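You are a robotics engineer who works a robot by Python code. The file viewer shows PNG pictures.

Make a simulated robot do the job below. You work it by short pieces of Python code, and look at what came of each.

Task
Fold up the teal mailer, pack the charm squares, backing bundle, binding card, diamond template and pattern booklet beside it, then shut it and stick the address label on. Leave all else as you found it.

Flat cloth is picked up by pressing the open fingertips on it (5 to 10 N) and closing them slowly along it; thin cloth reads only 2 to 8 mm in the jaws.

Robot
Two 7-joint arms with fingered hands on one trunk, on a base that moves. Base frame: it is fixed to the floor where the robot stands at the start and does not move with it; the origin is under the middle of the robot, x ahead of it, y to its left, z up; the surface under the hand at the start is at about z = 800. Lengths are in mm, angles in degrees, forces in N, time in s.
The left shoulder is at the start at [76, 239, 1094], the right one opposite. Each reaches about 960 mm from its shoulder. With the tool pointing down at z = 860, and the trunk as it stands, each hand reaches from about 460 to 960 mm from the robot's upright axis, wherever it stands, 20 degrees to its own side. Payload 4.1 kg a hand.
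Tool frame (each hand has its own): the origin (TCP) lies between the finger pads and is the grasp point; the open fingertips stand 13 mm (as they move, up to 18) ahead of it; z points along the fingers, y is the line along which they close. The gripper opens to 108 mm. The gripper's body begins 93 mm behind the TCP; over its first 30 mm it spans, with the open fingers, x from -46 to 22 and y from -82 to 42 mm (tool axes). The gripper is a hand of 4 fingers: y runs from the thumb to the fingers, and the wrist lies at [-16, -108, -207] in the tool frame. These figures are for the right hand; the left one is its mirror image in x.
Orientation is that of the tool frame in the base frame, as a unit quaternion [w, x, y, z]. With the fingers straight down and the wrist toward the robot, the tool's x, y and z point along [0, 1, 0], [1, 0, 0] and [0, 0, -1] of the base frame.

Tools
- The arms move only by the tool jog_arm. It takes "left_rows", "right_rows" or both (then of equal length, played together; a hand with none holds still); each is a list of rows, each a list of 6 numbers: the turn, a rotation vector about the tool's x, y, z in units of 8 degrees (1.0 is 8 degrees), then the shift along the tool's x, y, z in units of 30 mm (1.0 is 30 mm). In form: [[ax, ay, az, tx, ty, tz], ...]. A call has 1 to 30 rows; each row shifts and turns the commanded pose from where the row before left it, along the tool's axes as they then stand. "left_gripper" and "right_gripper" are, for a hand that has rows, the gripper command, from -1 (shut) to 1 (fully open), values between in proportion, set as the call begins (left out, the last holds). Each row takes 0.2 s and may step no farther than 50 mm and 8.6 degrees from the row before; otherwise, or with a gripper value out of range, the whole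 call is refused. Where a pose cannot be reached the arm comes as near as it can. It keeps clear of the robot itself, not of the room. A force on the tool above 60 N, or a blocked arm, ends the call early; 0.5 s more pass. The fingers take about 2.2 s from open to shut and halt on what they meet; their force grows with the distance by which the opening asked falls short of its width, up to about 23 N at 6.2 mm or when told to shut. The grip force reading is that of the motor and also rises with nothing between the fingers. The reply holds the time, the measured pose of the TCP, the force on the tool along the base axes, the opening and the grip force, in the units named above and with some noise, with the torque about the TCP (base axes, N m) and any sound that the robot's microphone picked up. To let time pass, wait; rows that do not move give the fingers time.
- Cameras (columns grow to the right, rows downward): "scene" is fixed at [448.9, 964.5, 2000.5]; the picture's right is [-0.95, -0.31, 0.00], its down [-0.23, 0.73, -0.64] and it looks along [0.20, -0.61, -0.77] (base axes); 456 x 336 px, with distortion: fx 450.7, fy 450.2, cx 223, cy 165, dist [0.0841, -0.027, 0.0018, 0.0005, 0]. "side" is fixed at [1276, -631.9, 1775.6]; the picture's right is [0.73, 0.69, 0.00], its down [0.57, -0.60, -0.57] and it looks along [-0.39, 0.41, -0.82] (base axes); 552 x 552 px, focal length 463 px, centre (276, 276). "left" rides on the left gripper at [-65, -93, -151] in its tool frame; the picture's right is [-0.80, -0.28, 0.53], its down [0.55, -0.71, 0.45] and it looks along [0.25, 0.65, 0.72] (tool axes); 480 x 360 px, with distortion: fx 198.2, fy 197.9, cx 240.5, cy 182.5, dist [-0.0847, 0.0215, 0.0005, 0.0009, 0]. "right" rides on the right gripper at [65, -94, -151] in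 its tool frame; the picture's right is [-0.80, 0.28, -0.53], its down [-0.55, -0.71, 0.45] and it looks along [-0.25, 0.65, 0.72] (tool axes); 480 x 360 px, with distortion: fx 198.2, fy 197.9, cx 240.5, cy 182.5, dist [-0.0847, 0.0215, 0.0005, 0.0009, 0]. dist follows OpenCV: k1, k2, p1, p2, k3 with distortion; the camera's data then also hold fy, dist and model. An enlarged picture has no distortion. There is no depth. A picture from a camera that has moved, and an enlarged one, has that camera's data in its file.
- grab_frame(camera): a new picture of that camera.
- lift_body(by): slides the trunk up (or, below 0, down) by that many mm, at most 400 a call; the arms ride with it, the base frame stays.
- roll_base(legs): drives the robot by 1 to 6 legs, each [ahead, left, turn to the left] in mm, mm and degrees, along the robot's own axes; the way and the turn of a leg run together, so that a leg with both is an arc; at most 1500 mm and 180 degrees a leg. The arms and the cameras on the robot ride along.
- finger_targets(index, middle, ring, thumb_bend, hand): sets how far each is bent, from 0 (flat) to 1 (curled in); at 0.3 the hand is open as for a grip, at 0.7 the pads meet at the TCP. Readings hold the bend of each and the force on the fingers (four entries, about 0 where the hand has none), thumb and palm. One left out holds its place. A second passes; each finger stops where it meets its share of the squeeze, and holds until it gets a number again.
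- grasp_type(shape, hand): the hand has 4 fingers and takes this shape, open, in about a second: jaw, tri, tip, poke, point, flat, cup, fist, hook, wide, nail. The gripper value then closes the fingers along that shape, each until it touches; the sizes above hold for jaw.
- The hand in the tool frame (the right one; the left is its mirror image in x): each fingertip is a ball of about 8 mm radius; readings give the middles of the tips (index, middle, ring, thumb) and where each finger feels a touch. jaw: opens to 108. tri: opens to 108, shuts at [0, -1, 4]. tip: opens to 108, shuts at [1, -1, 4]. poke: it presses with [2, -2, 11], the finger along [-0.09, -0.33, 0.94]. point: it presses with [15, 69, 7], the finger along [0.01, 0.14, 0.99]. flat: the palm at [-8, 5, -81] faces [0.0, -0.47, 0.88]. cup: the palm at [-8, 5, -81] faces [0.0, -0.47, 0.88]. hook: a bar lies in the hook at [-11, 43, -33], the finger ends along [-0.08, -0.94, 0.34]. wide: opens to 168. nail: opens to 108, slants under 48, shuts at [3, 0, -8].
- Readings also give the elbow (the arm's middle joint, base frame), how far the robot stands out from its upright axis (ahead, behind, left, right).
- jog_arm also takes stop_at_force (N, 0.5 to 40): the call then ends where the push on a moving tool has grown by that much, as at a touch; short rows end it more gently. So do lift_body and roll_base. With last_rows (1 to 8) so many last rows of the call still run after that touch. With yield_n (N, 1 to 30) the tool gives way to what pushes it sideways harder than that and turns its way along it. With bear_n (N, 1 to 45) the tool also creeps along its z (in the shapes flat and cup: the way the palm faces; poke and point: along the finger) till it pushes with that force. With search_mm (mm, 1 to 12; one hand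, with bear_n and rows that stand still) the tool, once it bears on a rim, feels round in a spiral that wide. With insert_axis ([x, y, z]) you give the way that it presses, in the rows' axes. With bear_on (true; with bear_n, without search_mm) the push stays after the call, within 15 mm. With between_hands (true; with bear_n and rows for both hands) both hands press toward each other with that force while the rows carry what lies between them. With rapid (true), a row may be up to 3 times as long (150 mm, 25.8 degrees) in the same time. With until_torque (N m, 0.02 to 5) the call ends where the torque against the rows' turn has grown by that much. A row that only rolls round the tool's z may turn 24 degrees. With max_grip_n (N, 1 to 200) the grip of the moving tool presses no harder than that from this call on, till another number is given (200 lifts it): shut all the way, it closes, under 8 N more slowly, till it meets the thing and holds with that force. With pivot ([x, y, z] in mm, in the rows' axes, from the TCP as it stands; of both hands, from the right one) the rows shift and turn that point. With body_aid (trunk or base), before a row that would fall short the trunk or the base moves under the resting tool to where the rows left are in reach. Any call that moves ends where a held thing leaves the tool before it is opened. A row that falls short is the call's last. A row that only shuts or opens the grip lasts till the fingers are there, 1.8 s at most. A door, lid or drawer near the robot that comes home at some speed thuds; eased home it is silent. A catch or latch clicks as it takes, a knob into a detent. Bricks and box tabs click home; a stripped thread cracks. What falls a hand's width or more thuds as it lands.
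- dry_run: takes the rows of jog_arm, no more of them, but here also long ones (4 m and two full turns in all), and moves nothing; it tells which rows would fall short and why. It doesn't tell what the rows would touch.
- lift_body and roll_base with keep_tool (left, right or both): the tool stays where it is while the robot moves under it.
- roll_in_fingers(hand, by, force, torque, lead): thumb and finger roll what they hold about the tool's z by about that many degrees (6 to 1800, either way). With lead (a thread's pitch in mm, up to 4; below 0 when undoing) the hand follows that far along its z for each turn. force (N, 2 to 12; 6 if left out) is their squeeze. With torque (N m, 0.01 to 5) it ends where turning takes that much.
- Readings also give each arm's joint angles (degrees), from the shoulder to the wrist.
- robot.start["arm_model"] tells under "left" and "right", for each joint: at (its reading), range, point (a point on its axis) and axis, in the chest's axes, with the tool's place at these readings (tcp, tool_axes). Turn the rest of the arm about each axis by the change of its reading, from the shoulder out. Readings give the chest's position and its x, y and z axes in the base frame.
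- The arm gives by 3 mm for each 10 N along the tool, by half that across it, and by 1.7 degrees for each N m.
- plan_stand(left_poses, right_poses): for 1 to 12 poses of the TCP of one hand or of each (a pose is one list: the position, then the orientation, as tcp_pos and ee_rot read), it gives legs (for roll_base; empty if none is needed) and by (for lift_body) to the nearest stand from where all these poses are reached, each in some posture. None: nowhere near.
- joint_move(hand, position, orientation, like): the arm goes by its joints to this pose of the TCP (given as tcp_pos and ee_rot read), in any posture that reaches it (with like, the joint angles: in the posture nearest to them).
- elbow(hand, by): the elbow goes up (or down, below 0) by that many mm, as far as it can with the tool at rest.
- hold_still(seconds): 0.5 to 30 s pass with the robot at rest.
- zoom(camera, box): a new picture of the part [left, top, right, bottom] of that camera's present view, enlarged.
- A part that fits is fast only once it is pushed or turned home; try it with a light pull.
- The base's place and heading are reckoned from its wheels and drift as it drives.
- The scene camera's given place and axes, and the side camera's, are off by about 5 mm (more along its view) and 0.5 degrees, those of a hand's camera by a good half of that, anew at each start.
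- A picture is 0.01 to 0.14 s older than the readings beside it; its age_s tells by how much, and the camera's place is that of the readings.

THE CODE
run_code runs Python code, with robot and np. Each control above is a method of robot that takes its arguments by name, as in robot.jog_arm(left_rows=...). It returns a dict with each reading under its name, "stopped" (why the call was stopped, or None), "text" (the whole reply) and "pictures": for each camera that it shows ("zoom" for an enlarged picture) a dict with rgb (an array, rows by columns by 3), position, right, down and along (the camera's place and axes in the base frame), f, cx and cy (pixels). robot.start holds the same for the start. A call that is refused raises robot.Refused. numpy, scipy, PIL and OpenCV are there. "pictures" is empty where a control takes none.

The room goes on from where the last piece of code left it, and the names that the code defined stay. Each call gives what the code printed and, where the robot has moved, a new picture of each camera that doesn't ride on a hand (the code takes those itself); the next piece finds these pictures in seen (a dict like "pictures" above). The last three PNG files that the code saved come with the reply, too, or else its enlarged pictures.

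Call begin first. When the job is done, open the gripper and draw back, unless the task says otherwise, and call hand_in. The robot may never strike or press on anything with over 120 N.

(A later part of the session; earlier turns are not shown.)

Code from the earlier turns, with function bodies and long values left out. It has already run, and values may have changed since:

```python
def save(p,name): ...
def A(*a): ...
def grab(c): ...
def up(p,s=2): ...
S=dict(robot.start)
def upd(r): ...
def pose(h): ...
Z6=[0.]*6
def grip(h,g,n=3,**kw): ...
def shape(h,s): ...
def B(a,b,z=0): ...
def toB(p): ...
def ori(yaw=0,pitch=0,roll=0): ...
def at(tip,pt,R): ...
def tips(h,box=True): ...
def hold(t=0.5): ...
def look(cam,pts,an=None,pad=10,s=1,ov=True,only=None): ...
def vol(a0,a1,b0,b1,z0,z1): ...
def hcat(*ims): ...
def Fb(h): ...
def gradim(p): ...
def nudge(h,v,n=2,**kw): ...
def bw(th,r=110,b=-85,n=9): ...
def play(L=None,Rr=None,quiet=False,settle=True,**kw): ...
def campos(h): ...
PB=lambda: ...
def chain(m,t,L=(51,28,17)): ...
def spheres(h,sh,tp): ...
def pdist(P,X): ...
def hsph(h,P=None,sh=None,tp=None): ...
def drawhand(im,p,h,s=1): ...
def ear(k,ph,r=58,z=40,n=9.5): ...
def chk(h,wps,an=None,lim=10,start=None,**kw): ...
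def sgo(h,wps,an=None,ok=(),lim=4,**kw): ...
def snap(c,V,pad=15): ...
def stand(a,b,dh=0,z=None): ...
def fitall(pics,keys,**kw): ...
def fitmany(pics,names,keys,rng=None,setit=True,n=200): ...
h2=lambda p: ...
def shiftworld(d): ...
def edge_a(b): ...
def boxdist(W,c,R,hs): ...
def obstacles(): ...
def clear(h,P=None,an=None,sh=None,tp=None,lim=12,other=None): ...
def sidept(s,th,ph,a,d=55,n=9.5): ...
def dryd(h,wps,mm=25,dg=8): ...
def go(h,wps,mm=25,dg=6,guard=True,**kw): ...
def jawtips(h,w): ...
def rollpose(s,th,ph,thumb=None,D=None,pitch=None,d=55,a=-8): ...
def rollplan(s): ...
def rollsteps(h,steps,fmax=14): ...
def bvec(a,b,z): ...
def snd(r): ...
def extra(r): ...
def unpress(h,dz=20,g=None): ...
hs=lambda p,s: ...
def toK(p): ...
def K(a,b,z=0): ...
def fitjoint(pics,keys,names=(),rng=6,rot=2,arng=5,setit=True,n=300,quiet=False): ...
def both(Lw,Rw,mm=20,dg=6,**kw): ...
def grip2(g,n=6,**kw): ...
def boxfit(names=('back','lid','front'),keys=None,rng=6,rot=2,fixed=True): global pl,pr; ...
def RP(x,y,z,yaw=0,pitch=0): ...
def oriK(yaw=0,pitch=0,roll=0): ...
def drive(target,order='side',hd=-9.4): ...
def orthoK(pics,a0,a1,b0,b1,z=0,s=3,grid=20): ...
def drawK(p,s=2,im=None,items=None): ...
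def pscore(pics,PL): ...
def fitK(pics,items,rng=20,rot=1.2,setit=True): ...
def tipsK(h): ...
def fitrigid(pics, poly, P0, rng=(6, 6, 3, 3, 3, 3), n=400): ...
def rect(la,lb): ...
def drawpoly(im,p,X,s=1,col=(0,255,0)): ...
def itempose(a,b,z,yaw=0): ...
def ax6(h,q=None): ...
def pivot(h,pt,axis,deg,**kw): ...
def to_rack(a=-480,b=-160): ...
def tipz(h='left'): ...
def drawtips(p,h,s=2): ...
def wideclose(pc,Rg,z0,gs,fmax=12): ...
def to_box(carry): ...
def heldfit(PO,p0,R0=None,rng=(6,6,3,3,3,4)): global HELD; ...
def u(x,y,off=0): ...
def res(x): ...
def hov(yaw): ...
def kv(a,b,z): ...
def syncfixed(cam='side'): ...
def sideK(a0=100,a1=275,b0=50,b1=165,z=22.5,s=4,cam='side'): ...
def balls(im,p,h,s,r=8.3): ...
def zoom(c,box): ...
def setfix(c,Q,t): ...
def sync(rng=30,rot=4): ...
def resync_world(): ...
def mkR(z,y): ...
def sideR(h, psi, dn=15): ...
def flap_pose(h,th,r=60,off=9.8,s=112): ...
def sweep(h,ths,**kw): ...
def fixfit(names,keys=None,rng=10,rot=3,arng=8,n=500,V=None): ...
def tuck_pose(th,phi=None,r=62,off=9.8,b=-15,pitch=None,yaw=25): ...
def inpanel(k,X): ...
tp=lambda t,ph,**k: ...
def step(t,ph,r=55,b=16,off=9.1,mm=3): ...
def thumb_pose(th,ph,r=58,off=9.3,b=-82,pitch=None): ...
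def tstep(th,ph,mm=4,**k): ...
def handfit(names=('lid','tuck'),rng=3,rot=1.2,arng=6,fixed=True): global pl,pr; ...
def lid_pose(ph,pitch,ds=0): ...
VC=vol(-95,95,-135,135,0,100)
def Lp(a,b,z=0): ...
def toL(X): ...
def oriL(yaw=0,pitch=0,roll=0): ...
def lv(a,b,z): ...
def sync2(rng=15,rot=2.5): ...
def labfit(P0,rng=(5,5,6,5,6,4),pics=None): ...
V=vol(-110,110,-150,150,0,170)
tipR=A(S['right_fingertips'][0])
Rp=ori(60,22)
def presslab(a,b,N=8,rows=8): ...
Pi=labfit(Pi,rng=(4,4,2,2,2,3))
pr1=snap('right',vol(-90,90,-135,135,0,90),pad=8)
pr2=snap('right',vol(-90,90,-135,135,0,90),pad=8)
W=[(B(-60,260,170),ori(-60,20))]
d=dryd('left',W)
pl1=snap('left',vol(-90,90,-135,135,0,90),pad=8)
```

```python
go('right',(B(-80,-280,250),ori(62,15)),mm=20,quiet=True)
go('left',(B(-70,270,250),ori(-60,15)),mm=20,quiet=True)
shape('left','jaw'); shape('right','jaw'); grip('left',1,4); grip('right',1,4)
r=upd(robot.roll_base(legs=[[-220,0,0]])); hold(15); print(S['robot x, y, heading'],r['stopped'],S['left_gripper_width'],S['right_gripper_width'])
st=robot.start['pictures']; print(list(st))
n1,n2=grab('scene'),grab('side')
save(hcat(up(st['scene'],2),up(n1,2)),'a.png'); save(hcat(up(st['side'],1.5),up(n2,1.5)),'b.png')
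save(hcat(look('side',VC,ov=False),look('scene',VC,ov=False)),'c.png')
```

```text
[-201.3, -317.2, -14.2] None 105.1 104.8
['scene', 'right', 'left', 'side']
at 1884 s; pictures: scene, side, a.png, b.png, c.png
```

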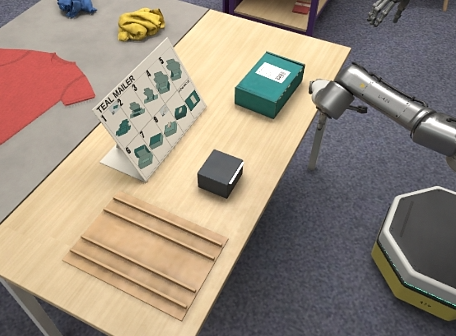

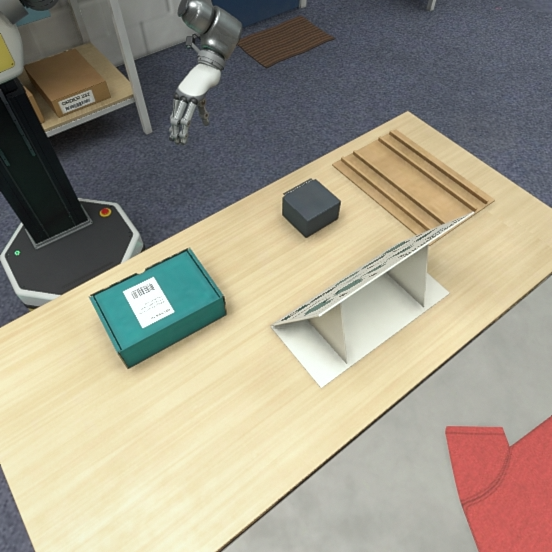

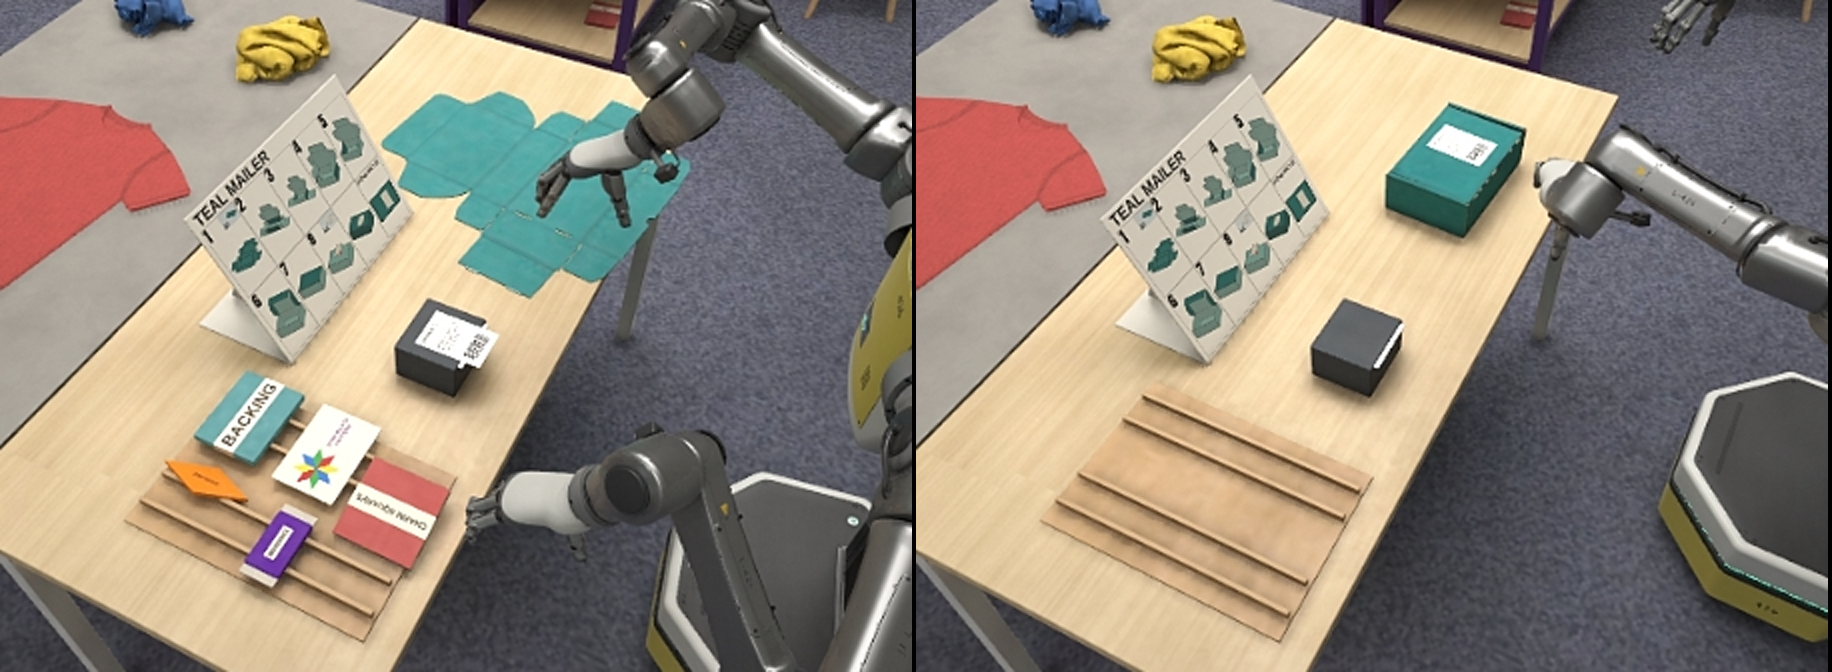

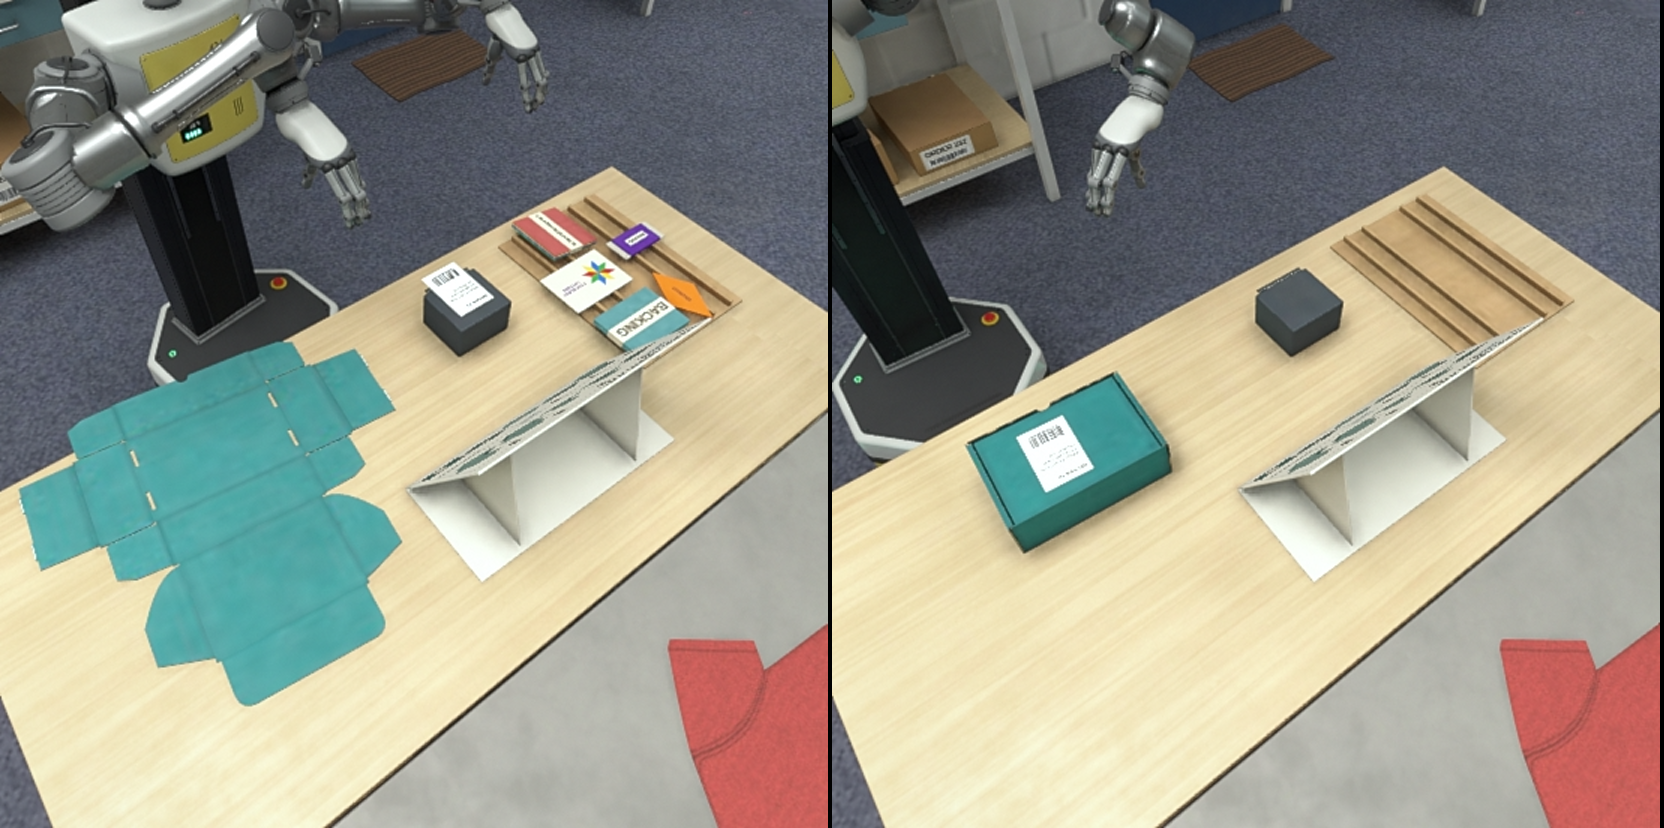

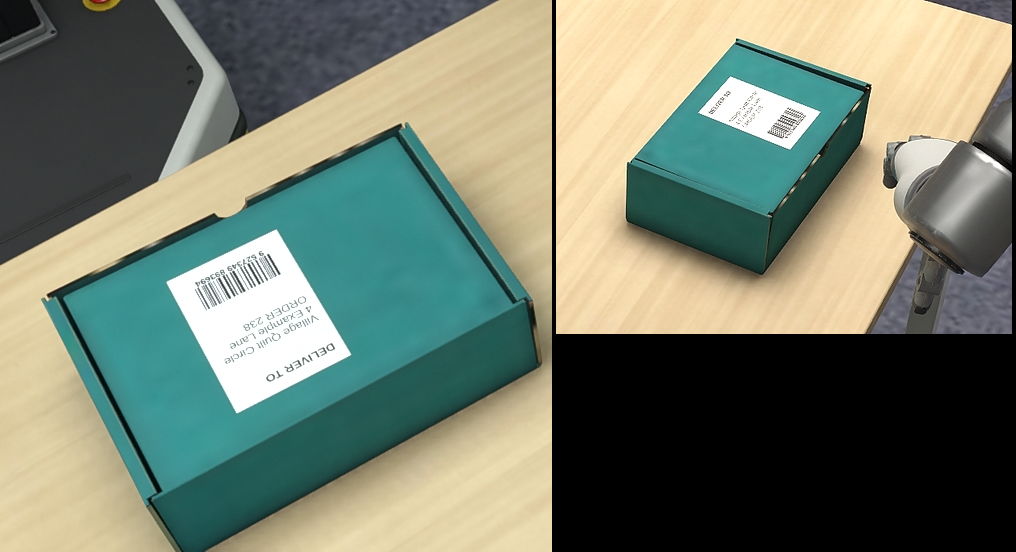

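Request:
hand_in()

```text
Handed in.
```

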